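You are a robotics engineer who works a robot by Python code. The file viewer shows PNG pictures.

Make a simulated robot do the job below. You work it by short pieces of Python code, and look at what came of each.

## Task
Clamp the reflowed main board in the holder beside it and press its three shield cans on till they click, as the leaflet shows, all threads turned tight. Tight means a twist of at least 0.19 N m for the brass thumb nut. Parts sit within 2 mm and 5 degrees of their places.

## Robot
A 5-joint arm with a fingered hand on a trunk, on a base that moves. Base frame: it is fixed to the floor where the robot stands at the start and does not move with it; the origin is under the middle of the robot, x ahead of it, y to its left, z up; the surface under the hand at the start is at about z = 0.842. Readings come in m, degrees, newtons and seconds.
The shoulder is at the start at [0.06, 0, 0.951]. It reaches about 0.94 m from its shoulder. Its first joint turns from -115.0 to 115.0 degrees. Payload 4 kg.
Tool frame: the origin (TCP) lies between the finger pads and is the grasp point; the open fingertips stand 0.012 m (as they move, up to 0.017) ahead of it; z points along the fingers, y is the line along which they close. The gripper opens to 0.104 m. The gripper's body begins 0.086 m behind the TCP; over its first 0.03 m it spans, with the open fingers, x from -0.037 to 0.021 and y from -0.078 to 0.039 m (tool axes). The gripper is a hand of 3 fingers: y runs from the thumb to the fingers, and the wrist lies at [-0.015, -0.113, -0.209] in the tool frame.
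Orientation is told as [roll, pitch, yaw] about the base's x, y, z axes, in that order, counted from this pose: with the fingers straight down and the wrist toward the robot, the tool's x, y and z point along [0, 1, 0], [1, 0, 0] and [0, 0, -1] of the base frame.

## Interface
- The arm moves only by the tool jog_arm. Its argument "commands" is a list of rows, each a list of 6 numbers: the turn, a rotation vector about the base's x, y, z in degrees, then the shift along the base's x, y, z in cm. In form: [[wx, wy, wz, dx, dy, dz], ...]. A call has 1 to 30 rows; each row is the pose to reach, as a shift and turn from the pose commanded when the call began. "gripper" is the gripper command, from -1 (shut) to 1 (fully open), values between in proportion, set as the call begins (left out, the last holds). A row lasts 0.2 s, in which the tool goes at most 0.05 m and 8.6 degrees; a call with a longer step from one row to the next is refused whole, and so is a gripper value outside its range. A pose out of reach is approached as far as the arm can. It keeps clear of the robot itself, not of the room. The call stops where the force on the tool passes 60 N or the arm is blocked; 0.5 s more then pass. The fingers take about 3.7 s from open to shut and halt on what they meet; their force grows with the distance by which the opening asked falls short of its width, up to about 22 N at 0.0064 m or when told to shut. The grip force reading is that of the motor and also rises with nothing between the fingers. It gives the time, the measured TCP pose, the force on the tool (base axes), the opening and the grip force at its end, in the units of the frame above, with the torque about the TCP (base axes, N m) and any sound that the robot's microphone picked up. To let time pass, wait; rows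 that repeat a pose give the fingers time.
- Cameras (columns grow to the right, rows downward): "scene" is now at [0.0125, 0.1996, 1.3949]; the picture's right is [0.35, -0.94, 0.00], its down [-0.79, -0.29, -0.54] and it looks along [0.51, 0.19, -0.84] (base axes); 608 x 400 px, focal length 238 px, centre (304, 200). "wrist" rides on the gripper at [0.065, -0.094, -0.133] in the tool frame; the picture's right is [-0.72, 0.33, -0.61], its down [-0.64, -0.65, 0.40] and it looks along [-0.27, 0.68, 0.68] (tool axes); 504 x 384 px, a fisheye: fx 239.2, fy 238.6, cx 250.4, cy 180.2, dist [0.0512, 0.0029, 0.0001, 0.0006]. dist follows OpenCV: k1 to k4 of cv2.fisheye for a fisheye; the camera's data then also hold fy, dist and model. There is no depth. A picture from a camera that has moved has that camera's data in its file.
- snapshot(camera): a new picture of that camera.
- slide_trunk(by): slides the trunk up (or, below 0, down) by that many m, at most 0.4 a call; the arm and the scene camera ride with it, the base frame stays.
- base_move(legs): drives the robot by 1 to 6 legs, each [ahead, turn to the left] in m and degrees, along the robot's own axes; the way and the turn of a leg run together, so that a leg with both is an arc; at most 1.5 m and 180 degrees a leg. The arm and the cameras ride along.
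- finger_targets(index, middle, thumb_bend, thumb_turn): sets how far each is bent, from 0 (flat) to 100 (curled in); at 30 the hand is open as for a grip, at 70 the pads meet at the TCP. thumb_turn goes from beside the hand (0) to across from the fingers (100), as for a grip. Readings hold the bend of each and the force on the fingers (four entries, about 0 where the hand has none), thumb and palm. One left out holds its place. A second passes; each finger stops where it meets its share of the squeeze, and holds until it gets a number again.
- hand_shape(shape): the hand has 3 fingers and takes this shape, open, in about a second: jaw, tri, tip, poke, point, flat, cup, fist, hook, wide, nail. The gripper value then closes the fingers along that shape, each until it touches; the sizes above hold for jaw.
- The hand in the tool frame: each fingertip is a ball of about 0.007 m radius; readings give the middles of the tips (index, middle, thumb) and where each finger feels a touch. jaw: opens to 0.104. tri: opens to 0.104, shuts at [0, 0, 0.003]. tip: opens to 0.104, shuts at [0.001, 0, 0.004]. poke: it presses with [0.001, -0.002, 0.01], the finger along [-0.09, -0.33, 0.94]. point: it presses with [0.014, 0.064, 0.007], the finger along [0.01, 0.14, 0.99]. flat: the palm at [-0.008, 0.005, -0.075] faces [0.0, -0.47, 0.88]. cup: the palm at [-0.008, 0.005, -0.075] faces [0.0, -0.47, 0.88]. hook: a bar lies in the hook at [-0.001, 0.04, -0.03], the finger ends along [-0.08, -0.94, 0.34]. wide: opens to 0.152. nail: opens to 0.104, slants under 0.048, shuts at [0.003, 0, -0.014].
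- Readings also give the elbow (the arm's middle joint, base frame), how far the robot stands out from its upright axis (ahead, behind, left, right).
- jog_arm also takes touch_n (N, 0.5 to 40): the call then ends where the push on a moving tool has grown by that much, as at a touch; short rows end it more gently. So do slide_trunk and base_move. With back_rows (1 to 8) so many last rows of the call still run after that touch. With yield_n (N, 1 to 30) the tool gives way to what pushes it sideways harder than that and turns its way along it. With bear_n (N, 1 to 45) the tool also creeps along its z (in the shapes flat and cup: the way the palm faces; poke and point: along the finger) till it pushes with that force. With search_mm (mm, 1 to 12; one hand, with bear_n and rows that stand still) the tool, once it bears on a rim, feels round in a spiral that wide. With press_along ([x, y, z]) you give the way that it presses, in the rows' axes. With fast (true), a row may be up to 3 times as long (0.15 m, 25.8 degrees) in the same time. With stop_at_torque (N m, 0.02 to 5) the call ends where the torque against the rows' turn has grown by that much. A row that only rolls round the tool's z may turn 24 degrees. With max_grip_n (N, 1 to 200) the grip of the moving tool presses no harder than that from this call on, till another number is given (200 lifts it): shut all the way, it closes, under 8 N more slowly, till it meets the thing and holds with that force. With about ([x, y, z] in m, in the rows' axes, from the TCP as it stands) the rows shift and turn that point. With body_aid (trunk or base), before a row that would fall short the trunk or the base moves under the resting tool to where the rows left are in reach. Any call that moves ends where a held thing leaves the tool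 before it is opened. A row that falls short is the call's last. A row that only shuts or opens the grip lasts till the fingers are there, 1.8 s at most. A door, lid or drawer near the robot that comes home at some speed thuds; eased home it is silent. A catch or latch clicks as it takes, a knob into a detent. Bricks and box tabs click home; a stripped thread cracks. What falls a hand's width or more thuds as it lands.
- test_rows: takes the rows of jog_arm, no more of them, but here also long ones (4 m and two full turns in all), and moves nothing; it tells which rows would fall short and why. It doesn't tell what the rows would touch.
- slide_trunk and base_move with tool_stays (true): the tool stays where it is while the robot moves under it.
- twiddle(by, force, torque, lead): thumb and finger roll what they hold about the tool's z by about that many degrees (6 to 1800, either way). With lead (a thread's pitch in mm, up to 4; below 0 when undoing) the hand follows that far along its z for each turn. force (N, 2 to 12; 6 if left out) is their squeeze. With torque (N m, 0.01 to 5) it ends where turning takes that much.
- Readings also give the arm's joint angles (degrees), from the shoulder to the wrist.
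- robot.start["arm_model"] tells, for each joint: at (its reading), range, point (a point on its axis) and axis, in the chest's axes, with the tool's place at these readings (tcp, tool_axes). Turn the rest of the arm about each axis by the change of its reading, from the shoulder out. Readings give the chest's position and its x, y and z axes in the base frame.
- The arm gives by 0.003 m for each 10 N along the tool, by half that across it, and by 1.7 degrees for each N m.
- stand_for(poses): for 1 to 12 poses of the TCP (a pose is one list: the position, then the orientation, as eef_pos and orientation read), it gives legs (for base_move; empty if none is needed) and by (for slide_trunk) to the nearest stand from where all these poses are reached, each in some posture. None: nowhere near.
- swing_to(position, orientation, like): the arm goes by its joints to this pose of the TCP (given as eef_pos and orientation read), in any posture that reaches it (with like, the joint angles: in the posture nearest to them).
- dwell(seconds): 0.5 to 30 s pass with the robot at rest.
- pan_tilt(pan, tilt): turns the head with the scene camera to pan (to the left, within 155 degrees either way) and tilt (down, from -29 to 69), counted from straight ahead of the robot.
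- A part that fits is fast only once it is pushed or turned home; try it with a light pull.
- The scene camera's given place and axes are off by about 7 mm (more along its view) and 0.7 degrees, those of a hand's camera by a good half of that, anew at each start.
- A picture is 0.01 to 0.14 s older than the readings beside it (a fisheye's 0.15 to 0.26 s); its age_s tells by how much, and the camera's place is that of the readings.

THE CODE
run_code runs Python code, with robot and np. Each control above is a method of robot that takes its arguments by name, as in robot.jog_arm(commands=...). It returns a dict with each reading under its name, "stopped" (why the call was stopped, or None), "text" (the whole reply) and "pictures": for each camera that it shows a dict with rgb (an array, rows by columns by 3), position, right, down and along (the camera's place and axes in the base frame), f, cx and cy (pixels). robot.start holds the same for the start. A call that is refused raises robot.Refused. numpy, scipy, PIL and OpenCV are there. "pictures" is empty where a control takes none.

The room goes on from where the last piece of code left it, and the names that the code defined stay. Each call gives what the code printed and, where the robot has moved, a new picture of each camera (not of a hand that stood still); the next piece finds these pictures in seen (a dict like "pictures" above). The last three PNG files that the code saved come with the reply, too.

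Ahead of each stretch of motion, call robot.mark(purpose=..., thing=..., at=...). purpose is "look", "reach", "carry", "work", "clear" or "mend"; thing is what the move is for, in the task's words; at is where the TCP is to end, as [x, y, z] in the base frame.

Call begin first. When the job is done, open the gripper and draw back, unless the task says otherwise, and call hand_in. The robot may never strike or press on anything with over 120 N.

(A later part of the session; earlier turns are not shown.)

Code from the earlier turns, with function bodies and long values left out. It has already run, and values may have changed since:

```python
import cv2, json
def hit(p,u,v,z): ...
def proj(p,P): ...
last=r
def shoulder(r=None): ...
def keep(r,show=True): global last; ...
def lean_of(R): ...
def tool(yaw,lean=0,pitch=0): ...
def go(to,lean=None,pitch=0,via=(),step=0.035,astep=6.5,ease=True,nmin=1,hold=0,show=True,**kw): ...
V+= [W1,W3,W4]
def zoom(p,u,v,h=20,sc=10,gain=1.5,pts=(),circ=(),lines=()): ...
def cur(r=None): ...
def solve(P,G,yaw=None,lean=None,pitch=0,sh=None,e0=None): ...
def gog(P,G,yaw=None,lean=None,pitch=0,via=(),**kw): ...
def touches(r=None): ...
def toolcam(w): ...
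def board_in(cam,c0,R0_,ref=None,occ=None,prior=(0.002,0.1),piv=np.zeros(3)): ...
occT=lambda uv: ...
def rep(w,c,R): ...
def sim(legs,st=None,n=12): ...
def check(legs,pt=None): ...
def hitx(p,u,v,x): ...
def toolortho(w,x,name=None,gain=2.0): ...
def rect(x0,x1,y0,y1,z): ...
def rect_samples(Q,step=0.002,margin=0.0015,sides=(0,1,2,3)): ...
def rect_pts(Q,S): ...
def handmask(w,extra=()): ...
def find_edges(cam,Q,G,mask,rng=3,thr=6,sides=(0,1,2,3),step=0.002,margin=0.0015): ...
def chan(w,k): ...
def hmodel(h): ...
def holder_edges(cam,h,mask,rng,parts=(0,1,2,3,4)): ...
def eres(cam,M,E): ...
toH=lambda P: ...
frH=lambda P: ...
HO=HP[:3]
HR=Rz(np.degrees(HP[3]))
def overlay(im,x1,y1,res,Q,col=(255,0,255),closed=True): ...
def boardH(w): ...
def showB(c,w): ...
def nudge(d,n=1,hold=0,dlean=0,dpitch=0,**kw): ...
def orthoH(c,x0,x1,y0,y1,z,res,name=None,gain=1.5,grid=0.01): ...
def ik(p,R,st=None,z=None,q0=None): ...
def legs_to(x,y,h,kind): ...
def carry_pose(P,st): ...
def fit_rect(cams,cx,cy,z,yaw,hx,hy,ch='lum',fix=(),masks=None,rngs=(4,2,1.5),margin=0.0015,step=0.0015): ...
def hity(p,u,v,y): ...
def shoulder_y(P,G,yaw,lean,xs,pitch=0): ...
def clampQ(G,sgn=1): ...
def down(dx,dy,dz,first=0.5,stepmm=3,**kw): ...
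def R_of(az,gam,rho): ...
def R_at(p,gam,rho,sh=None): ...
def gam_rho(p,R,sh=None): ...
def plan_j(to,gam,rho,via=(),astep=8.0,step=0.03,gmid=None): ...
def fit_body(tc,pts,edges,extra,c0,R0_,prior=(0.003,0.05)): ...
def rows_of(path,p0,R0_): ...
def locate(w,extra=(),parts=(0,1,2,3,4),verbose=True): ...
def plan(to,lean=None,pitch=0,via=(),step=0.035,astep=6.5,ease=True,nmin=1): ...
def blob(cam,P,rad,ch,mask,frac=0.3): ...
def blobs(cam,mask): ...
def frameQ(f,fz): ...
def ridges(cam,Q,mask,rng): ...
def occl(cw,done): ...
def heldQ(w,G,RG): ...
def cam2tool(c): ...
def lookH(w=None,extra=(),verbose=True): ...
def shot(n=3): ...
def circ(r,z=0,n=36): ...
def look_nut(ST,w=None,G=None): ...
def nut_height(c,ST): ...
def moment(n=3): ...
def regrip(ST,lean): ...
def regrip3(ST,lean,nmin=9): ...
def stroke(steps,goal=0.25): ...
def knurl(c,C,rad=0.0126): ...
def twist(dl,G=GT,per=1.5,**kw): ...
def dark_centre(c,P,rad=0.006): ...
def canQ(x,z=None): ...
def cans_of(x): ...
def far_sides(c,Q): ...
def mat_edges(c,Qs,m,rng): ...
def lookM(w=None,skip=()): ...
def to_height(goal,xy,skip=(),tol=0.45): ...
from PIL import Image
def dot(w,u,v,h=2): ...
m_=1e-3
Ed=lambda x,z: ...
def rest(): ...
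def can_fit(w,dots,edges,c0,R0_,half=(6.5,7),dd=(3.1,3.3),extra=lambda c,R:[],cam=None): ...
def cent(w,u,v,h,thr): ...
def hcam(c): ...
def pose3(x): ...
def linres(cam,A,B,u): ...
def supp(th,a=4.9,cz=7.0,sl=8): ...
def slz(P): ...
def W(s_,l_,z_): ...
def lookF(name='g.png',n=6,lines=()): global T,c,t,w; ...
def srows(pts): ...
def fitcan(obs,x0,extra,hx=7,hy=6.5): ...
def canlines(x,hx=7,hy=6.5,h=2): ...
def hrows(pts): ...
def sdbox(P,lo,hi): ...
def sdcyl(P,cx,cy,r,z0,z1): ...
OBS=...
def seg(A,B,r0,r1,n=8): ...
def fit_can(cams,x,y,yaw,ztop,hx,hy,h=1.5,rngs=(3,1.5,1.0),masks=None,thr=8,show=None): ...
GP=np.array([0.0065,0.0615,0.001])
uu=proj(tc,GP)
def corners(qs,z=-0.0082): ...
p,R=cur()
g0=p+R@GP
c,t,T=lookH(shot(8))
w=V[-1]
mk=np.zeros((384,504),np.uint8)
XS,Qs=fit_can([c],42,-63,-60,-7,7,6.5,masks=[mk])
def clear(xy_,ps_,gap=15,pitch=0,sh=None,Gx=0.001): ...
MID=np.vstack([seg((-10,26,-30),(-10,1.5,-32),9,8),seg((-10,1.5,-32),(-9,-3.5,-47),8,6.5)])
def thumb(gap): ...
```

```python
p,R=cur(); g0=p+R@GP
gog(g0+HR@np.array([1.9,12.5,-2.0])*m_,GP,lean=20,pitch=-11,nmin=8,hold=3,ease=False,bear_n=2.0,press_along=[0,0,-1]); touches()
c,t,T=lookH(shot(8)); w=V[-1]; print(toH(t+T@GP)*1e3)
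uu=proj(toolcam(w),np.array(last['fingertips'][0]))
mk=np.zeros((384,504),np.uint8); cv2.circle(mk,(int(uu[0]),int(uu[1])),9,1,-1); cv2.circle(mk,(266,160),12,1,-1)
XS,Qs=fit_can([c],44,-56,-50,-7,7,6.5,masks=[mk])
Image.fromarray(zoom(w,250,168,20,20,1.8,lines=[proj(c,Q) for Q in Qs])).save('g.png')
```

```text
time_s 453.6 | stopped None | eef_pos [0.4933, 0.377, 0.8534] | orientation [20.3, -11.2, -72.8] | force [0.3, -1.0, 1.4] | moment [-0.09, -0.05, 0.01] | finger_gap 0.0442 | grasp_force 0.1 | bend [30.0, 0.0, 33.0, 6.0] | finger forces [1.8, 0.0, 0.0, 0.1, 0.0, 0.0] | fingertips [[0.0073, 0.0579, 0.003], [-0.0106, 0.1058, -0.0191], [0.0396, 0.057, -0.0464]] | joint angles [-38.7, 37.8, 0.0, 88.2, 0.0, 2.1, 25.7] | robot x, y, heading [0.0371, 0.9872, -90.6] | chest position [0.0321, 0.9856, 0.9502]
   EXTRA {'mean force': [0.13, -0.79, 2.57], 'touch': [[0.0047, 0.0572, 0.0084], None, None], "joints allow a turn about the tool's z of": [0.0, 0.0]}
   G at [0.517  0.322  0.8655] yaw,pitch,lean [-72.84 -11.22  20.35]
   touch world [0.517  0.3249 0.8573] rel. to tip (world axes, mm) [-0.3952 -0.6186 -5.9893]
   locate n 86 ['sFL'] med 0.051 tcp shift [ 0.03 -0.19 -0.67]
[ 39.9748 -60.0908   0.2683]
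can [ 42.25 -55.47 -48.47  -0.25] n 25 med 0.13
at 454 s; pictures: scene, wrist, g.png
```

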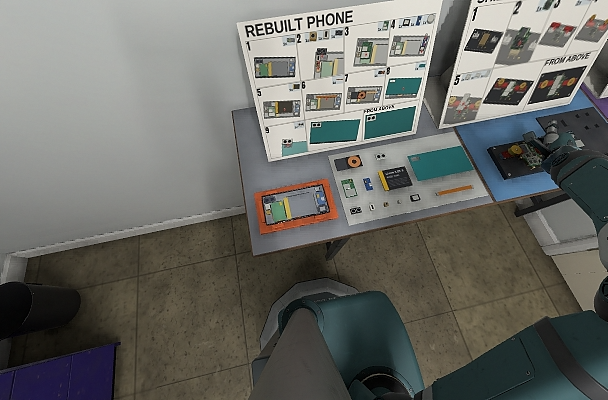

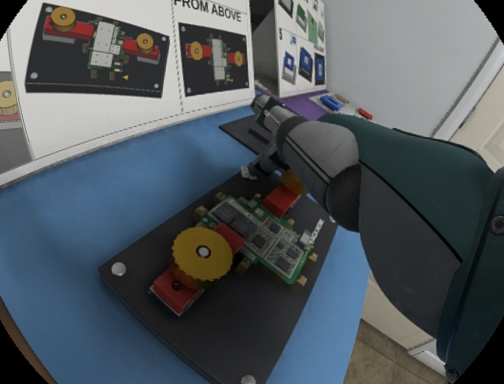

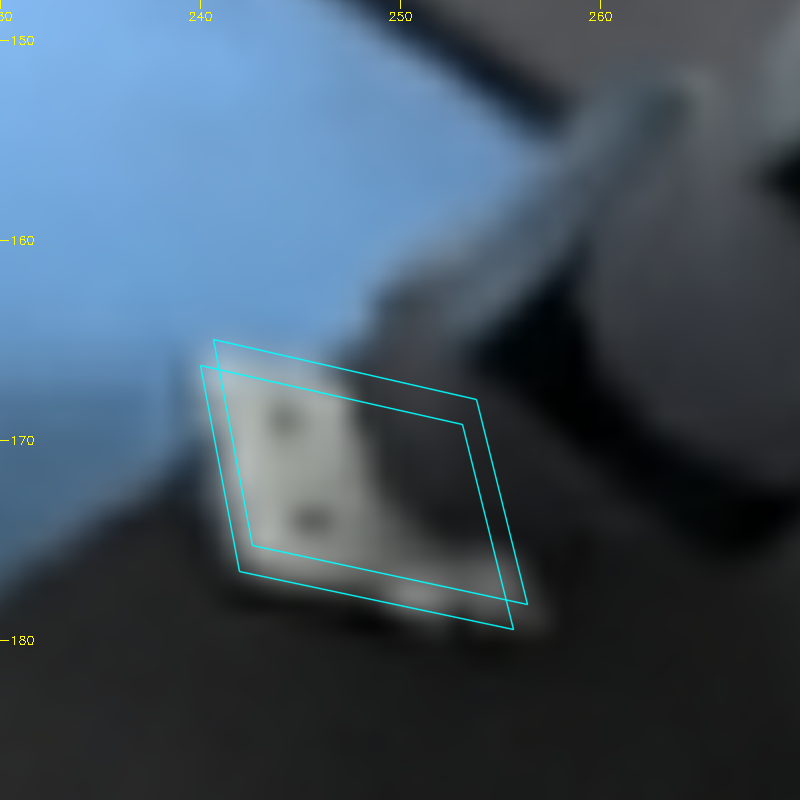

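```python
p,R=cur(); g0=p+R@GP
gog(g0+HR@np.array([2.8,-1.0,0])*m_,GP,lean=20,pitch=-11,nmin=3,hold=1,ease=False,bear_n=2.0,press_along=[0,0,-1]); touches()
p,R=cur(); g0=p+R@GP
gog(frH(np.array([58,-46,7])*m_),GP,lean=8,pitch=-3,via=[g0+[0,0,0.014]],nmin=6,hold=3)
c,t,T=lookH(shot(8)); w=V[-1]; print(toH(t+T@GP)*1e3,toH(t+T@last['fingertips'][0])*1e3)
uu=proj(toolcam(w),np.array(last['fingertips'][0]))
mk=np.zeros((384,504),np.uint8); cv2.circle(mk,(int(uu[0]),int(uu[1])),9,1,-1); cv2.circle(mk,(266,160),12,1,-1)
try: XS,Qs=fit_can([c],44.5,-56,-49,-7,7,6.5,masks=[mk])
except Exception as e: print(e)
Image.fromarray(zoom(w,258,172,22,20,1.8,lines=[proj(c,Q) for Q in Qs],circ=[(uu,7.3)])).save('g.png')
```

```text
time_s 454.8 | stopped None | eef_pos [0.4956, 0.3771, 0.8531] | orientation [20.3, -10.7, -72.6] | force [-1.2, -0.1, 2.9] | moment [-0.13, -0.05, -0.03] | finger_gap 0.0446 | grasp_force 1.3 | bend [30.0, 0.0, 33.0, 6.0] | finger forces [2.5, 0.0, 0.1, 0.0, 0.1, 0.0] | fingertips [[0.0073, 0.0579, 0.003], [-0.0106, 0.1058, -0.0191], [0.0396, 0.057, -0.0464]] | joint angles [-38.9, 38.2, 0.0, 87.2, 0.0, 3.3, 25.8] | robot x, y, heading [0.0371, 0.9872, -90.6] | chest position [0.032, 0.9857, 0.9502]
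   EXTRA {'touch': [[0.0038, 0.0576, 0.008], None, None], "joints allow a turn about the tool's z of": [0.0, 0.0]}
   G at [0.5196 0.322  0.8654] yaw,pitch,lean [-72.68 -10.69  20.24]
   touch world [0.5188 0.3243 0.8573] rel. to tip (world axes, mm) [-1.2457 -1.2266 -5.8552]
time_s 456.6 | stopped None | eef_pos [0.4992, 0.386, 0.8683] | orientation [7.7, -2.8, -60.5] | force [-0.7, -0.3, 0.9] | moment [-0.02, 0.01, -0.02] | finger_gap 0.0449 | grasp_force 0.1 | bend [31.0, 0.0, 33.0, 6.0] | finger forces [0.0, 0.0, 0.0, 0.0, 0.0, 0.0] | fingertips [[0.0065, 0.0578, 0.0025], [-0.0106, 0.1058, -0.0191], [0.0396, 0.057, -0.0464]] | joint angles [-40.1, 40.3, 0.0, 75.1, 0.0, 24.1, 12.1] | robot x, y, heading [0.0371, 0.9871, -90.6] | chest position [0.0322, 0.9855, 0.9502]
   EXTRA {'mean force': [-0.04, 0.05, -0.25], "joints allow a turn about the tool's z of": [0.0, 0.0]}
   G at [0.5352 0.3363 0.8707] yaw,pitch,lean [-60.45  -2.84   7.8 ]
   locate n 81 ['sFL'] med 0.048 tcp shift [ 0.14 -0.37 -0.03]
[ 58.6594 -46.3158   6.1475] [ 57.1079 -43.0381   4.4772]
can [ 43.26 -54.19 -45.49  -0.13] n 45 med 0.09
at 457 s; pictures: scene, wrist, g.png
```

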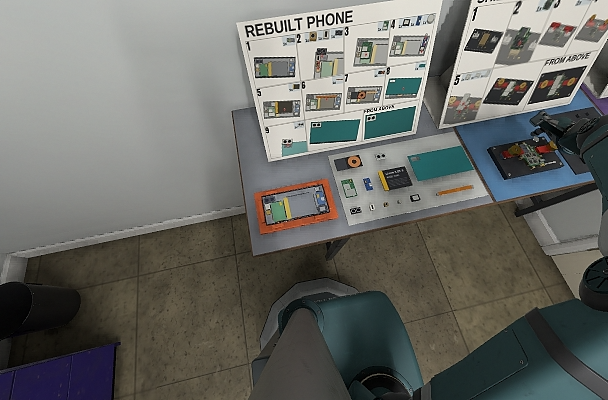

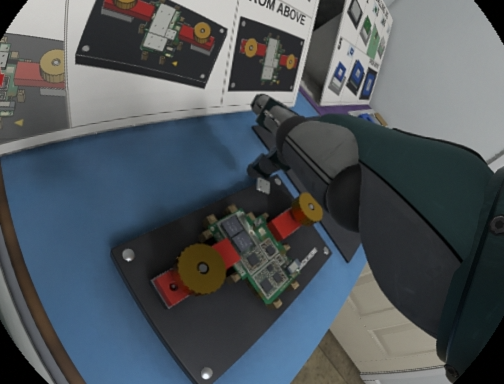

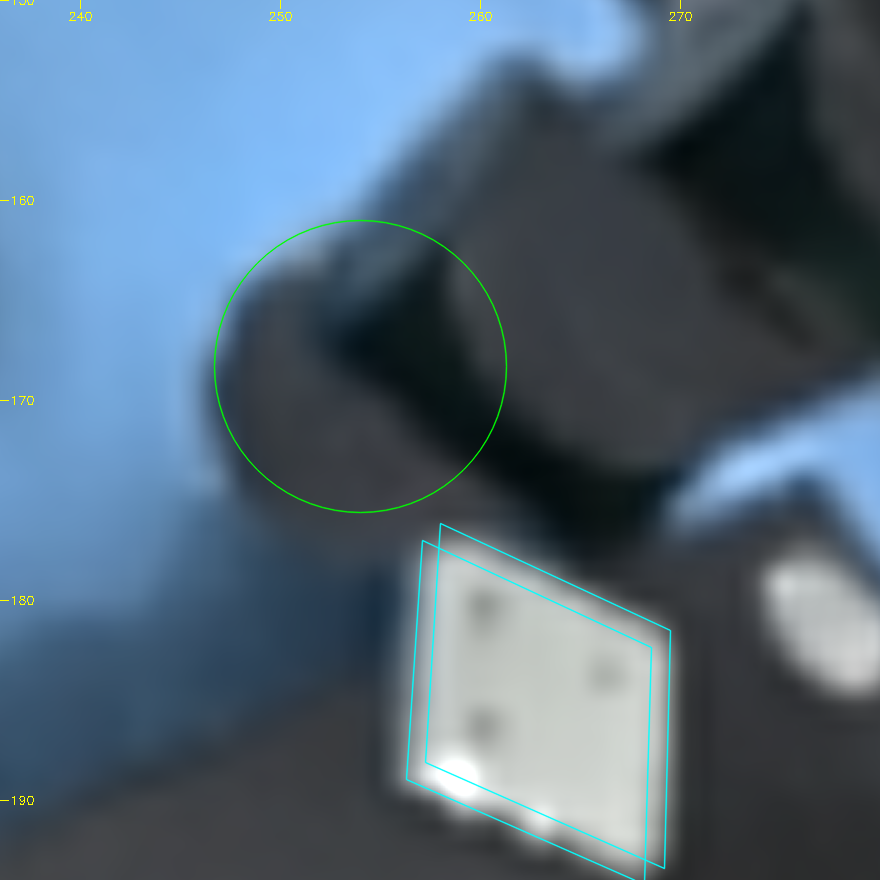

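```python
GP=np.array([0.0063,0.0565,0.003])
err=(t+T@GP)-(cur()[0]+cur()[1]@GP); print(err)
gog(frH(np.array([55.4,-45.5,-5])*m_)-err,GP,lean=8,pitch=-3,nmin=3,touch_n=3)
gog(frH(np.array([55.4,-55.5,-5])*m_)-err,GP,lean=8,pitch=-3,nmin=6,hold=3,ease=False,touch_n=3); touches()
def lookC(x,y,yaw):
    global c,t,T,w,XS,Qs
    c,t,T=lookH(shot(8)); w=V[-1]; print('F',toH(t+T@GP)*1e3,last['fingertips'][0])
    uu=proj(toolcam(w),GP); mk=np.zeros((384,504),np.uint8); cv2.circle(mk,(266,163),13,1,-1)
    try: XS,Qs=fit_can([c],x,y,yaw,-7,7,6.5,masks=[mk])
    except Exception as e: print(e)
    Image.fromarray(zoom(w,262,176,22,20,1.8,lines=[proj(c,Q) for Q in Qs],circ=[(uu,7.3)])).save('g.png')
lookC(43,-57.5,-65)
```

```text
[ 0.0002 -0.0003  0.    ]
time_s 457.8 | stopped None | eef_pos [0.4989, 0.3827, 0.8577] | orientation [7.7, -3.0, -60.5] | force [0.6, 0.5, 0.2] | moment [0.05, 0.02, -0.05] | finger_gap 0.0449 | grasp_force 0.2 | bend [31.0, 0.0, 33.0, 6.0] | finger forces [0.0, 0.0, 0.0, 0.0, 0.0, 0.1] | fingertips [[0.0065, 0.0578, 0.0025], [-0.0106, 0.1058, -0.0191], [0.0396, 0.057, -0.0464]] | joint angles [-39.9, 41.4, 0.0, 74.8, 0.0, 23.2, 11.9] | robot x, y, heading [0.0371, 0.9871, -90.6] | chest position [0.0321, 0.9856, 0.9502]
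   EXTRA {"joints allow a turn about the tool's z of": [0.0, 0.0]}
   G at [0.5328 0.3371 0.8588] yaw,pitch,lean [-60.49  -2.96   7.71]
time_s 459.7 | stopped None | eef_pos [0.499, 0.3727, 0.8594] | orientation [8.3, -3.0, -61.6] | force [-0.9, 0.5, 0.5] | moment [0.02, 0.02, -0.03] | finger_gap 0.0447 | grasp_force 0.0 | bend [31.0, 0.0, 33.0, 6.0] | finger forces [0.0, 0.0, 0.0, 0.0, 0.1, 0.0] | fingertips [[0.0065, 0.0578, 0.0025], [-0.0106, 0.1058, -0.0191], [0.0396, 0.057, -0.0464]] | joint angles [-39.4, 42.4, 0.0, 72.8, 0.0, 24.0, 12.7] | robot x, y, heading [0.0371, 0.9871, -90.6] | chest position [0.0322, 0.9855, 0.9502]
   EXTRA {'mean force': [-0.16, -0.14, 0.36], "joints allow a turn about the tool's z of": [0.0, 0.0]}
   G at [0.5316 0.3266 0.8607] yaw,pitch,lean [-61.64  -3.03   8.25]
   locate n 85 ['sFL'] med 0.049 tcp shift [ 0.15 -0.19 -0.29]
F [ 54.7583 -55.8173  -4.2009] [0.0065, 0.0578, 0.0025]
can [ 42.72 -56.48 -58.57  -0.18] n 19 med 0.09
at 460 s; pictures: scene, wrist, g.png
```

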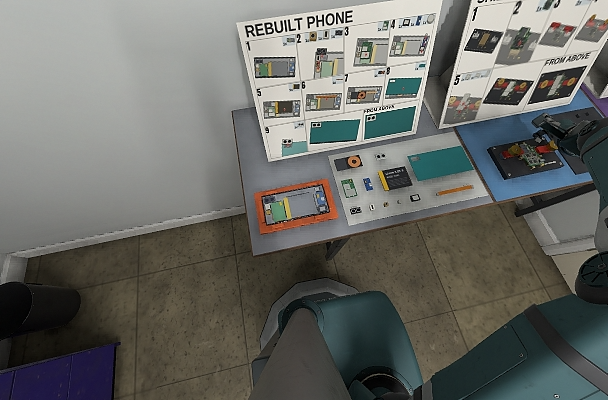

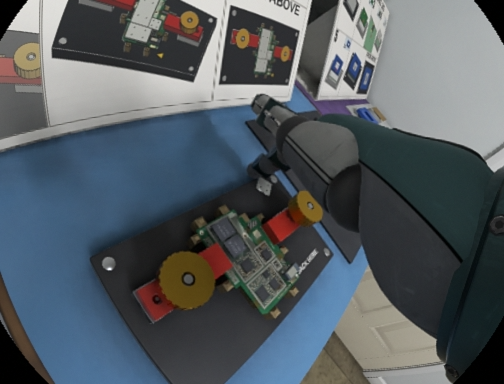

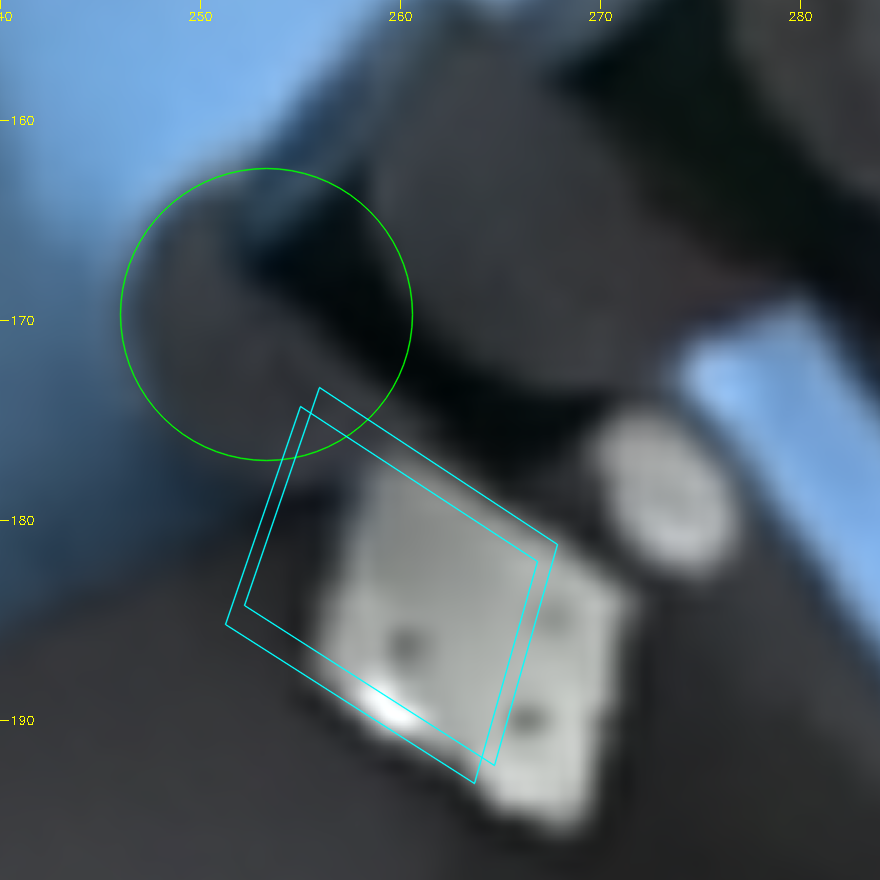

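```python
lookC(39,-58.5,-56)
print(toH(hit(c,273,178.7,HO[2]-0.0078))*1e3)
for xy_ in ((XS[0],XS[1]),):
    for ps_ in(-56,-70,-76): clear(xy_,ps_)
```

```text
locate n 85 ['sFL'] med 0.052 tcp shift [ 0.13 -0.19 -0.3 ]
F [ 54.731  -55.8246  -4.2142] [0.0065, 0.0578, 0.0025]
can [ 39.2  -58.59 -56.22  -0.13] n 45 med 0.1
[ 40.8602 -74.4106  -7.8   ]
(np.float64(39.19696519336886), np.float64(-58.59131502932829)) -56 pitch 0 lean 2.6 {'th': {'post': -5.4, 'clamp': -3.1, 'board': 2.3}, 'mid': {}}
(np.float64(39.19696519336886), np.float64(-58.59131502932829)) -70 pitch 0 lean 13.2 {'th': {'post': -4.0, 'clamp': 1.5, 'board': -0.3}, 'mid': {'nut': 0.4}}
(np.float64(39.19696519336886), np.float64(-58.59131502932829)) -76 pitch 0 lean 18.3 {'th': {'post': -2.6, 'clamp': 3.3, 'board': -1.2}, 'mid': {'clamp': 1.6, 'nut': -3.3}}
at 460 s; pictures: g.png
```

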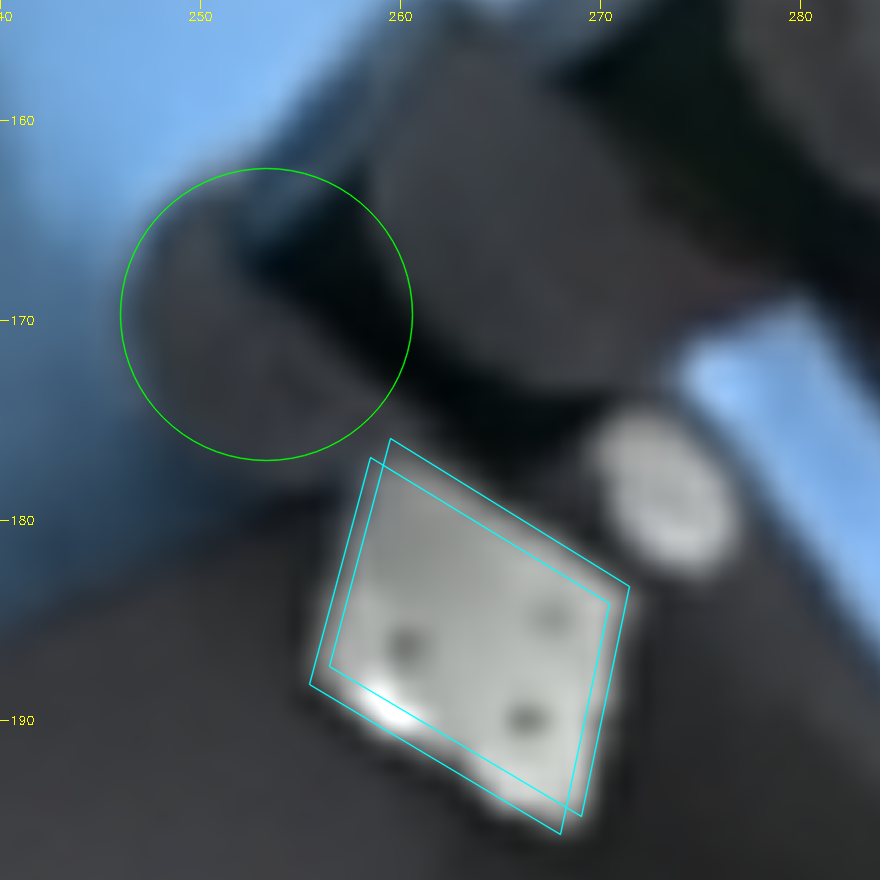

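```python
U=lambda a:np.array([np.cos(np.radians(a)),np.sin(np.radians(a)),0])
K=np.r_[XS[:2],0]-7*U(XS[2])+6.5*U(XS[2]+90); print(K)
S0=K-8.5*U(-69)-0.5*U(21)+[0,0,-2.3]; print(S0)
err=(t+T@GP)-(cur()[0]+cur()[1]@GP)
gog(frH(S0*m_)-err,GP,yaw=-68,pitch=0,via=[frH(np.array([58,-42,2])*m_),frH(np.array([42,-38,3])*m_)],nmin=6,hold=3); touches()
lookC(*XS[:3])
```

```text
[ 40.708  -49.1591   0.    ]
[ 37.1951 -41.4028  -2.3   ]
time_s 461.6 | stopped None | eef_pos [0.4857, 0.3905, 0.8648] | orientation [12.7, 0.1, -67.9] | force [-0.4, 1.1, 0.2] | moment [-0.02, -0.02, -0.01] | finger_gap 0.0448 | grasp_force 0.2 | bend [31.0, 0.0, 33.0, 6.0] | finger forces [0.3, 0.1, 0.1, 0.0, 0.0, 0.0] | fingertips [[0.0065, 0.0578, 0.0025], [-0.0106, 0.1058, -0.0191], [0.0396, 0.057, -0.0464]] | joint angles [-39.1, 38.9, 0.0, 77.7, 0.0, 24.7, 20.6] | robot x, y, heading [0.0371, 0.9871, -90.6] | chest position [0.0322, 0.9855, 0.9502]
   EXTRA {'mean force': [-0.48, -0.31, -0.18], "joints allow a turn about the tool's z of": [0.0, 0.0]}
   G at [0.5134 0.3408 0.8629] yaw,pitch,lean [-68.05   0.11  12.69]
   locate n 101 ['sFL', 'sNL'] med 0.06 tcp shift [ 0.18 -0.16 -0.42]
F [ 36.7998 -41.2639  -2.1402] [0.0065, 0.0578, 0.0025]
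can [ 15.05 -16.26 -90.8    0.55] n 18 med 0.09
at 462 s; pictures: scene, wrist, g.png
```

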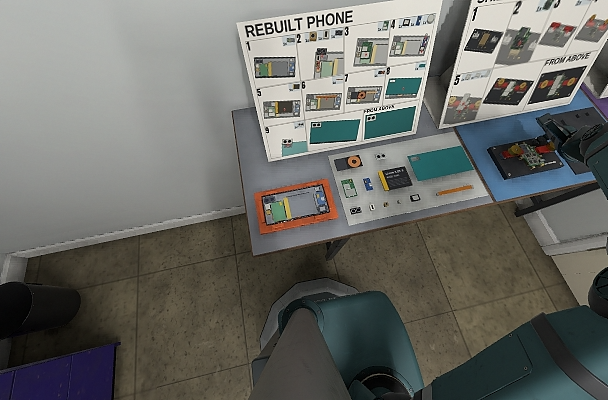

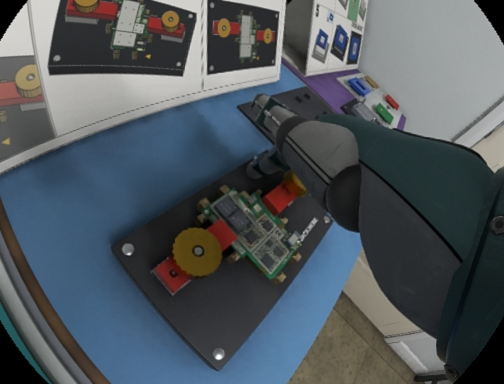

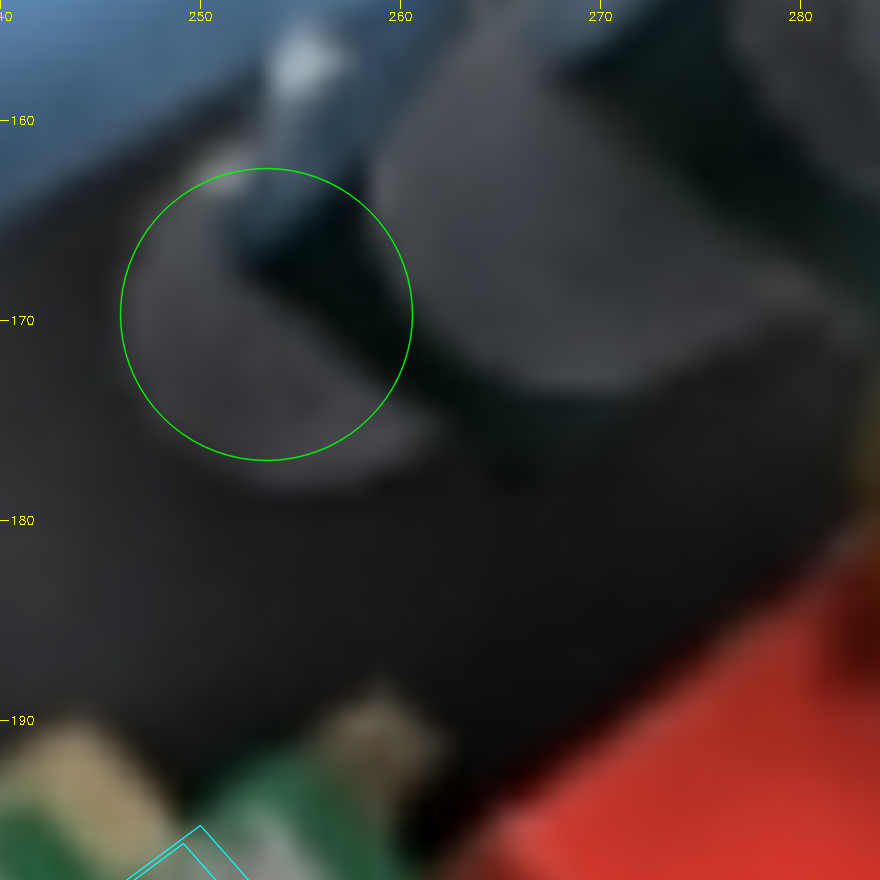

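```python
p,R=cur(); g0=p+R@GP
gog(g0+HR@(9.7*U(-69)+2.5*U(21))*m_,GP,yaw=-68,pitch=0,via=[g0+HR@(4*U(-69))*m_],nmin=6,hold=1,ease=False,touch_n=3); touches()
p,R=cur(); g0=p+R@GP
gog(frH(np.array([42,-62,13])*m_),GP,lean=2,pitch=-9,via=[g0+HR@(-3*U(-69)+[0,0,16])*m_],nmin=6,hold=3)
c,t,T=lookH(shot(8)); w=V[-1]; print('F',toH(t+T@GP)*1e3,last['fingertips'][0])
Image.fromarray(zoom(w,246,176,22,20,1.8)).save('g.png')
```

```text
time_s 463.2 | stopped None | eef_pos [0.4917, 0.3829, 0.8649] | orientation [12.6, 0.1, -67.9] | force [-0.9, -0.1, 0.4] | moment [-0.02, 0.02, 0.0] | finger_gap 0.0451 | grasp_force 0.2 | bend [31.0, 0.0, 33.0, 6.0] | finger forces [0.6, 0.1, 0.0, 0.1, 0.0, 0.0] | fingertips [[0.0057, 0.0556, 0.0039], [-0.0106, 0.1058, -0.0191], [0.0396, 0.057, -0.0464]] | joint angles [-39.1, 40.7, 0.0, 74.7, 0.0, 26.0, 20.5] | robot x, y, heading [0.0371, 0.9871, -90.6] | chest position [0.0322, 0.9856, 0.9502]
   EXTRA {'touch': [[0.0051, 0.0595, 0.0083], None, None], "joints allow a turn about the tool's z of": [0.0, 0.0]}
   G at [0.5193 0.3336 0.8624] yaw,pitch,lean [-67.99   0.16  12.62]
   touch world [0.5204 0.3308 0.857 ] rel. to tip (world axes, mm) [ 1.8055 -3.4637 -4.4354]
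time_s 465.1 | stopped None | eef_pos [0.4812, 0.3614, 0.8716] | orientation [1.9, -9.1, -54.9] | force [0.2, -0.9, -0.2] | moment [-0.01, 0.02, -0.01] | finger_gap 0.045 | grasp_force 0.1 | bend [31.0, 0.0, 33.0, 6.0] | finger forces [0.0, 0.0, 0.0, 0.1, 0.0, 0.0] | fingertips [[0.0057, 0.0556, 0.0039], [-0.0106, 0.1058, -0.0191], [0.0396, 0.057, -0.0464]] | joint angles [-38.2, 39.2, 0.0, 78.4, 0.0, 16.3, 2.7] | robot x, y, heading [0.0371, 0.9871, -90.6] | chest position [0.0322, 0.9855, 0.9502]
   EXTRA {'mean force': [0.28, 0.21, 0.19], "joints allow a turn about the tool's z of": [0.0, 0.0]}
   G at [0.519  0.32   0.8769] yaw,pitch,lean [-54.87  -9.09   1.95]
   locate n 137 ['sFL', 'sNL'] med 0.097 tcp shift [-0.6  -0.94 -0.16]
F [ 41.2945 -62.8759  12.1691] [0.0057, 0.0556, 0.0039]
at 465 s; pictures: scene, wrist, g.png
```

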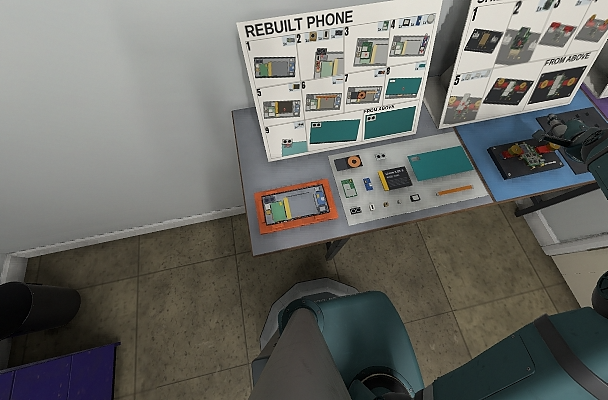

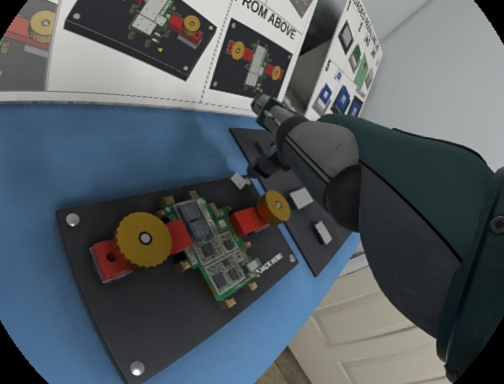

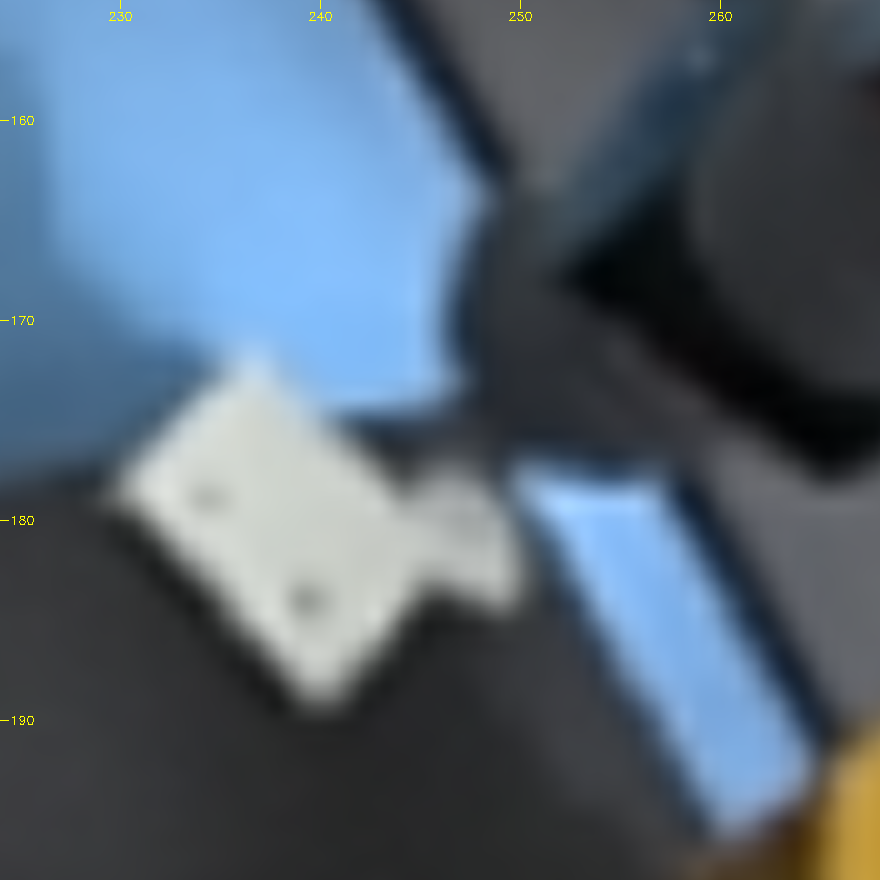

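```python
corners(((236.7,171.2),(229,178.7),(240,190.5)))
mk=np.zeros((384,504),np.uint8); cv2.circle(mk,(247,181),3,1,-1)
XS,Qs=fit_can([c],43,-63,-68,-7,7,6.5,masks=[mk])
print('screw',toH(hit(c,247,181,HO[2]-0.0078))*1e3,'edge',toH(hit(c,226,177.8,HO[2]-0.0085))*1e3,toH(hit(c,243,174.9,HO[2]-0.0085))*1e3)
Image.fromarray(zoom(w,240,180,16,25,1.8,lines=[proj(c,Q) for Q in Qs])).save('g.png')
for xy_ in ((XS[0],XS[1]),(44.5,-61)):
    for dp in(0,-4):
        for pi in(0,3): clear(xy_,XS[2]+1.1+dp,pitch=pi,Gx=0)
```

```text
[ 52.3 -68.3  -8.2] [ 46.3 -53.7  -8.2] [ 33.4 -59.   -8.2] centre [ 42.8 -63.7  -8.2] len 15.8 14.0 yaw -67.8 -67.8
can [ 43.33 -64.09 -67.39   0.02] n 36 med 0.07
screw [ 40.4801 -74.0722  -7.8   ] edge [ 47.7993 -51.1699  -8.5   ] [ 47.599  -74.2966  -8.5   ]
(np.float64(43.33202098256269), np.float64(-64.09215635297902)) -66.29310560297527 pitch 0 lean 10.3 {'th': {'post': -1.2}, 'mid': {}}
(np.float64(43.33202098256269), np.float64(-64.09215635297902)) -66.29310560297527 pitch 3 lean 9.6 {'th': {'post': 0.5}, 'mid': {}}
(np.float64(43.33202098256269), np.float64(-64.09215635297902)) -70.29310560297527 pitch 0 lean 13.5 {'th': {'post': 0.0}, 'mid': {}}
(np.float64(43.33202098256269), np.float64(-64.09215635297902)) -70.29310560297527 pitch 3 lean 12.6 {'th': {'post': 1.6}, 'mid': {}}
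(44.5, -61) -66.29310560297527 pitch 0 lean 10.5 {'th': {'post': -0.3, 'board': 2.3}, 'mid': {}}
(44.5, -61) -66.29310560297527 pitch 3 lean 9.7 {'th': {'post': 1.2}, 'mid': {}}
(44.5, -61) -70.29310560297527 pitch 0 lean 13.7 {'th': {'post': 1.0, 'board': 2.1}, 'mid': {}}
(44.5, -61) -70.29310560297527 pitch 3 lean 12.7 {'th': {'post': 2.5, 'board': 3.9}, 'mid': {}}
at 465 s; pictures: g.png
```

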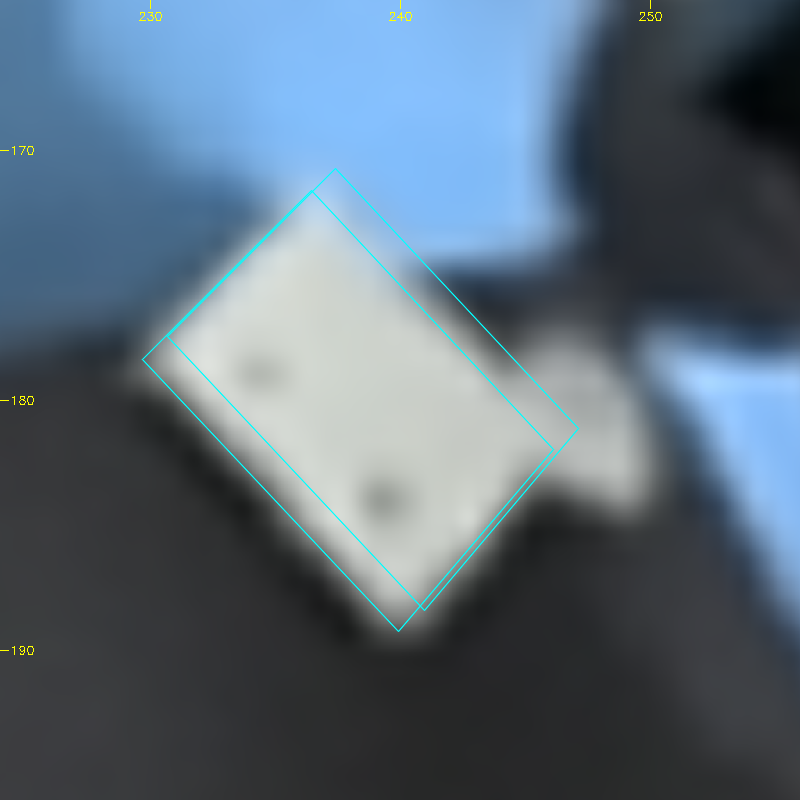

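```python
GP=np.array([0.006,0.056,0.0035])
err=(t+T@GP)-(cur()[0]+cur()[1]@GP)
gog(frH(np.array([41.8,-63.3,-0.3])*m_)-err,GP,lean=2,pitch=-9,nmin=3,show=False)
keep(robot.jog_arm(commands=[[0,0,0,0,0,-0.08]]*3,bear_n=2.0,press_along=[0,0,-1])); touches()
p,R=cur(); g0=p+R@GP
gog(g0+HR@np.array([1.0,5.2,0])*m_,GP,lean=2,pitch=-9,nmin=4,hold=3,ease=False,bear_n=2.0,press_along=[0,0,-1]); touches()
c,t,T=lookH(shot(8)); w=V[-1]; print('F',toH(t+T@GP)*1e3,last['fingertips'][0])
uu=proj(toolcam(w),GP); mk=np.zeros((384,504),np.uint8); cv2.circle(mk,(int(uu[0]),int(uu[1])),8,1,-1); cv2.circle(mk,(266,160),12,1,-1)
try: XS,Qs=fit_can([c],44,-59.5,-67.5,-7.6,7,6.5,h=1.3,masks=[mk])
except Exception as e: print(e)
Image.fromarray(zoom(w,250,172,16,25,1.8,lines=[proj(c,Q) for Q in Qs])).save('g.png')
```

```text
G at [0.5196 0.3188 0.8645] yaw,pitch,lean [-54.92  -9.07   2.01]
time_s 467.1 | stopped None | eef_pos [0.4834, 0.3622, 0.8571] | orientation [2.0, -9.4, -54.9] | force [0.1, 0.0, 0.5] | moment [-0.07, -0.03, 0.03] | finger_gap 0.045 | grasp_force 1.0 | bend [31.0, 0.0, 33.0, 6.0] | finger forces [1.5, 0.0, 0.1, 0.1, 0.0, 0.0] | fingertips [[0.0069, 0.0569, 0.0031], [-0.0106, 0.1058, -0.0191], [0.0396, 0.057, -0.0464]] | joint angles [-38.2, 40.5, 0.0, 78.6, 0.0, 14.6, 2.8] | robot x, y, heading [0.0371, 0.9871, -90.6] | chest position [0.0321, 0.9856, 0.9502]
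   EXTRA {'mean force': [0.02, 0.25, 0.91], 'touch': [[0.0062, 0.0563, 0.0088], None, None], "joints allow a turn about the tool's z of": [0.0, 0.0]}
   touch world [0.5212 0.3182 0.8575] rel. to tip (world axes, mm) [-0.2152 -0.5594 -5.7429]
time_s 468.6 | stopped None | eef_pos [0.4819, 0.3664, 0.8567] | orientation [2.0, -9.1, -54.7] | force [0.4, 0.1, 2.0] | moment [-0.08, -0.07, -0.01] | finger_gap 0.0448 | grasp_force 1.6 | bend [31.0, 0.0, 33.0, 6.0] | finger forces [2.2, 0.1, 0.1, 0.0, 0.1, 0.0] | fingertips [[0.0057, 0.0582, 0.0037], [-0.0106, 0.1058, -0.0191], [0.0396, 0.057, -0.0464]] | joint angles [-38.5, 39.9, 0.0, 79.7, 0.0, 14.3, 2.8] | robot x, y, heading [0.0371, 0.9871, -90.6] | chest position [0.0321, 0.9856, 0.9502]
   EXTRA {'mean force': [-0.15, -0.18, 1.8], 'touch': [[0.005, 0.0565, 0.0081], None, None], "joints allow a turn about the tool's z of": [0.0, 0.0]}
   G at [0.5199 0.3242 0.8619] yaw,pitch,lean [-54.67  -9.08   2.03]
   touch world [0.5199 0.3227 0.8574] rel. to tip (world axes, mm) [-1.0107  0.4861 -4.6349]
   locate n 103 ['sFL'] med 0.06 tcp shift [-0.05 -0.95  0.02]
F [ 42.8775 -58.7125  -2.6988] [0.0057, 0.0582, 0.0037]
can [ 44.61 -61.39 -65.99   0.25] n 22 med 0.09
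at 469 s; pictures: scene, wrist, g.png
```

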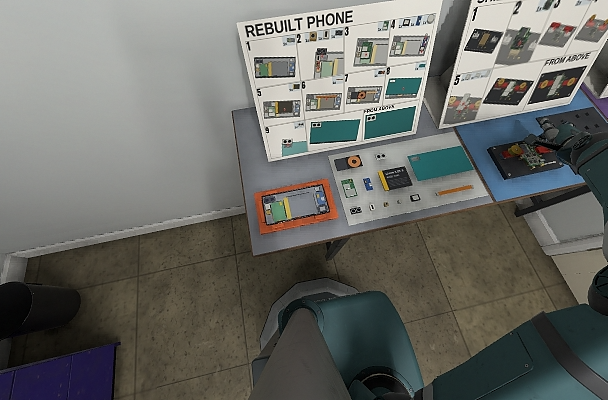

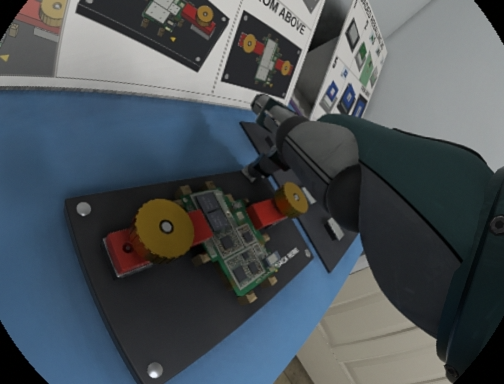

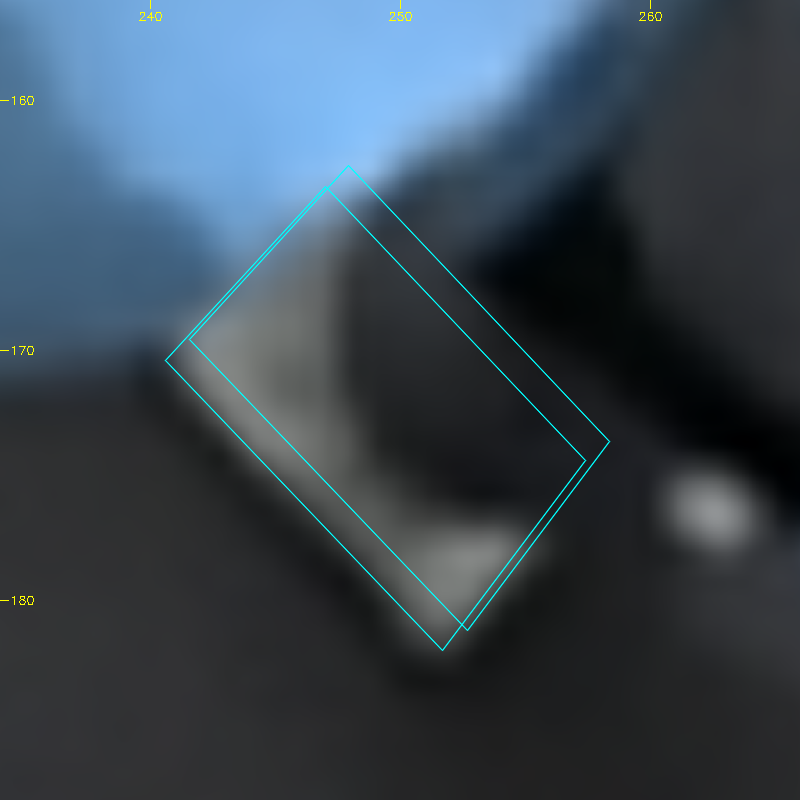

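```python
GN=np.array([0.001,0,-0.006]); PS=-67.5
p,R=cur(); Tt,yw,l_=solve(frH(np.array([44,-60.5,48])*m_),GN,yaw=PS,pitch=1.5)
go(Tt,l_,1.5,via=[p+[0,0,0.05]],nmin=6,show=False)
keep(robot.hand_shape(shape='nail'))
keep(robot.jog_arm(commands=[[0]*6]*2,gripper=-0.68,max_grip_n=3))
c,t,T=lookH(shot(8)); w=V[-1]
u,v=proj(c,frH([0.044,-0.061,-0.008])); Image.fromarray(zoom(w,u,v,30,14,1.8,lines=[proj(c,Q) for Q in Qs])).save('g.png')
```

```text
time_s 471.2 | stopped None | eef_pos [0.5216, 0.3222, 0.9049] | orientation [10.9, 1.9, -67.2] | force [-0.7, 0.8, -0.6] | moment [0.0, -0.01, -0.02] | finger_gap 0.0944 | grasp_force 0.1 | bend [31.0, 92.0, 32.0, 88.0] | finger forces [0.0, 0.0, 0.0, 0.1, 0.0, 0.0] | fingertips [[0.0014, 0.0569, 0.002], [-0.009, -0.0033, -0.0447], [0.0115, -0.0504, 0.0032]] | joint angles [-38.1, 56.4, 0.0, 38.9, 0.0, 48.1, 18.4] | robot x, y, heading [0.0371, 0.9872, -90.6] | chest position [0.0322, 0.9855, 0.9502]
time_s 473.8 | stopped None | eef_pos [0.5216, 0.3222, 0.9049] | orientation [10.8, 1.7, -67.4] | force [-0.8, 0.1, -0.9] | moment [0.02, -0.03, -0.04] | finger_gap 0.0163 | grasp_force 0.0 | bend [73.0, 93.0, 50.0, 100.0] | finger forces [0.1, 0.0, 0.1, 0.0, 0.1, 0.1] | fingertips [[0.0033, 0.0154, -0.0139], [-0.0093, -0.004, -0.0479], [0.0029, -0.0171, -0.0154]] | joint angles [-38.1, 56.4, 0.0, 38.9, 0.0, 48.1, 18.4] | robot x, y, heading [0.0371, 0.9871, -90.6] | chest position [0.0322, 0.9855, 0.9502]
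   EXTRA {'mean force': [0.03, -0.05, 0.05], "joints allow a turn about the tool's z of": [0.0, 0.0]}
   locate n 238 ['sFL', 'tri'] med 0.049 tcp shift [-0.66 -1.16 -0.06]
at 474 s; pictures: scene, wrist, g.png
```

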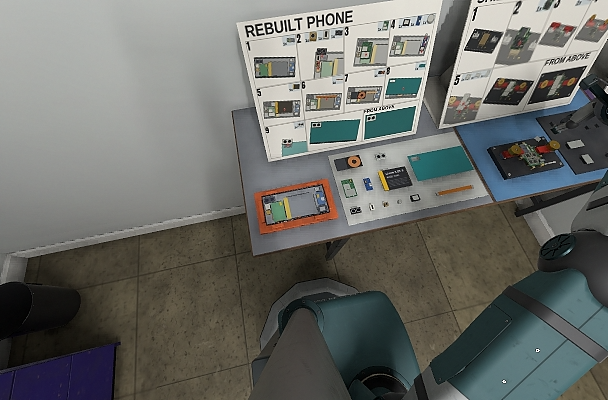

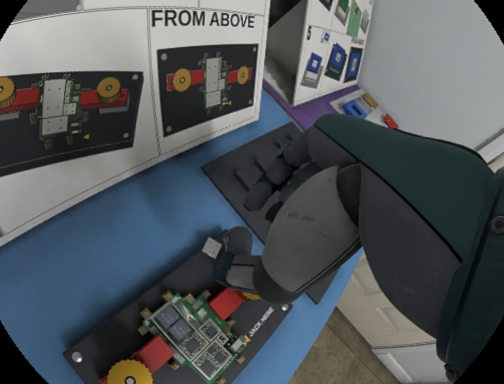

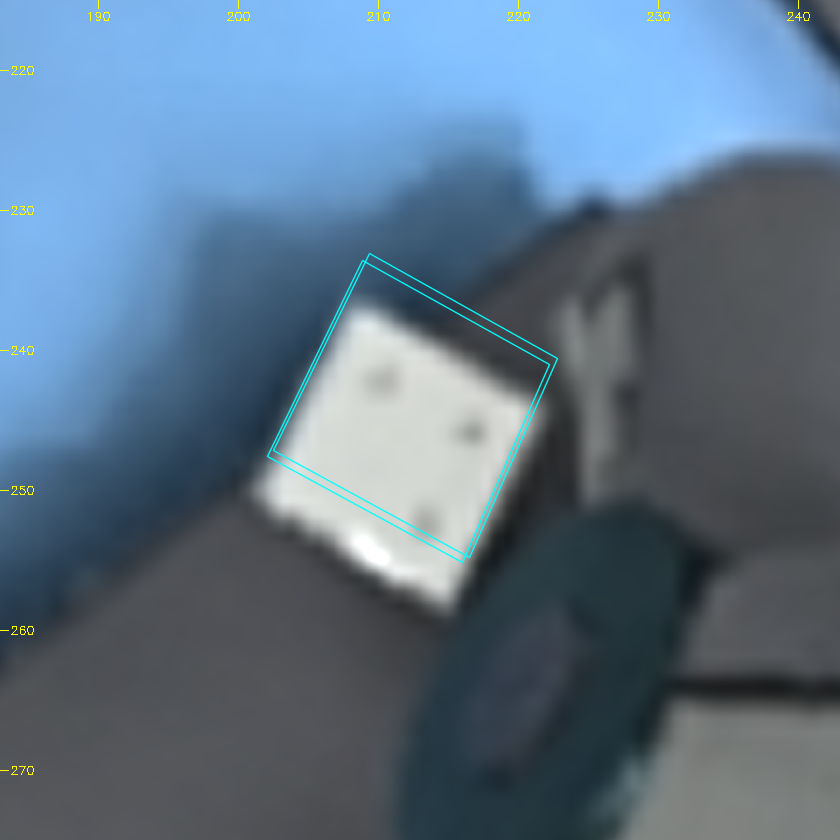

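```python
XS,Qs=fit_can([c],43,-57.5,-66,-7.6,7,6.5,h=1.3)
for dp in(0,-4,-7):
    for pi in(0,3): clear((round(XS[0],1),round(XS[1],1)),XS[2]+1.1+dp,pitch=pi,Gx=0.0,gap=13)
```

```text
can [ 42.98 -58.68 -67.43   0.08] n 47 med 0.09
(np.float64(43.0), np.float64(-58.7)) -66.32545825465917 pitch 0 lean 10.5 {'th': {'post': -1.3, 'board': 1.0}, 'mid': {}}
(np.float64(43.0), np.float64(-58.7)) -66.32545825465917 pitch 3 lean 9.7 {'th': {'post': 0.4, 'board': 2.9}, 'mid': {}}
(np.float64(43.0), np.float64(-58.7)) -70.32545825465917 pitch 0 lean 13.7 {'th': {'post': 0.0, 'board': 0.7}, 'mid': {}}
(np.float64(43.0), np.float64(-58.7)) -70.32545825465917 pitch 3 lean 12.7 {'th': {'post': 1.5, 'board': 2.6}, 'mid': {}}
(np.float64(43.0), np.float64(-58.7)) -73.32545825465917 pitch 0 lean 16.2 {'th': {'post': 1.0, 'board': 0.7}, 'mid': {'nut': 2.3}}
(np.float64(43.0), np.float64(-58.7)) -73.32545825465917 pitch 3 lean 15.1 {'th': {'post': 2.4, 'board': 2.6}, 'mid': {}}
at 474 s; pictures: none, as the robot has not moved
```

```python
GN=np.array([0.0015,-0.0022,-0.006]); PS=-69.0
Pn=frH(np.r_[XS[:2],-8.6]*m_)
robot.mark(purpose='mend',thing='small shield can',at=[float(x) for x in solve(Pn,GN,yaw=PS,pitch=2)[0]])
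err=(t+T@GN)-(cur()[0]+cur()[1]@GN); print(err)
gog(Pn+[0,0,0.006]-err,GN,yaw=PS,pitch=2,nmin=5,hold=3); touches()
c,t,T=lookH(shot(8)); w=V[-1]; e=(Pn-(t+T@GN))*1e3; print(e,np.round(lean_of(T),2))
Image.fromarray(zoom(w,242,222,30,14,2.2,lines=[proj(c,Q) for Q in Qs])).save('g.png')
```

```text
[-0.0007 -0.0012 -0.0001]
time_s 475.5 | stopped None | eef_pos [0.5205, 0.3213, 0.8564] | orientation [11.9, 1.8, -68.8] | force [0.1, -0.4, -0.3] | moment [-0.02, -0.03, 0.0] | finger_gap 0.0162 | grasp_force 0.0 | bend [72.0, 93.0, 50.0, 100.0] | finger forces [0.0, 0.1, 0.1, 0.1, 0.0, 0.0] | fingertips [[0.0031, 0.0165, -0.0131], [-0.0088, -0.0054, -0.0477], [0.0015, -0.0161, -0.0154]] | joint angles [-38.0, 56.7, 0.0, 46.4, 0.0, 40.0, 20.0] | robot x, y, heading [0.0371, 0.9871, -90.6] | chest position [0.0322, 0.9855, 0.9502]
   EXTRA {'mean force': [0.09, 0.22, -0.14], "joints allow a turn about the tool's z of": [0.0, 0.0]}
   G at [0.5205 0.3241 0.8622] yaw,pitch,lean [-68.74   1.78  11.86]
   locate n 217 ['sNR'] med 0.052 tcp shift [-0.21 -0.83 -0.26]
[-0.2767 -0.0214 -5.9686] [-68.77   1.69  11.96]
at 476 s; pictures: scene, wrist, g.png
```

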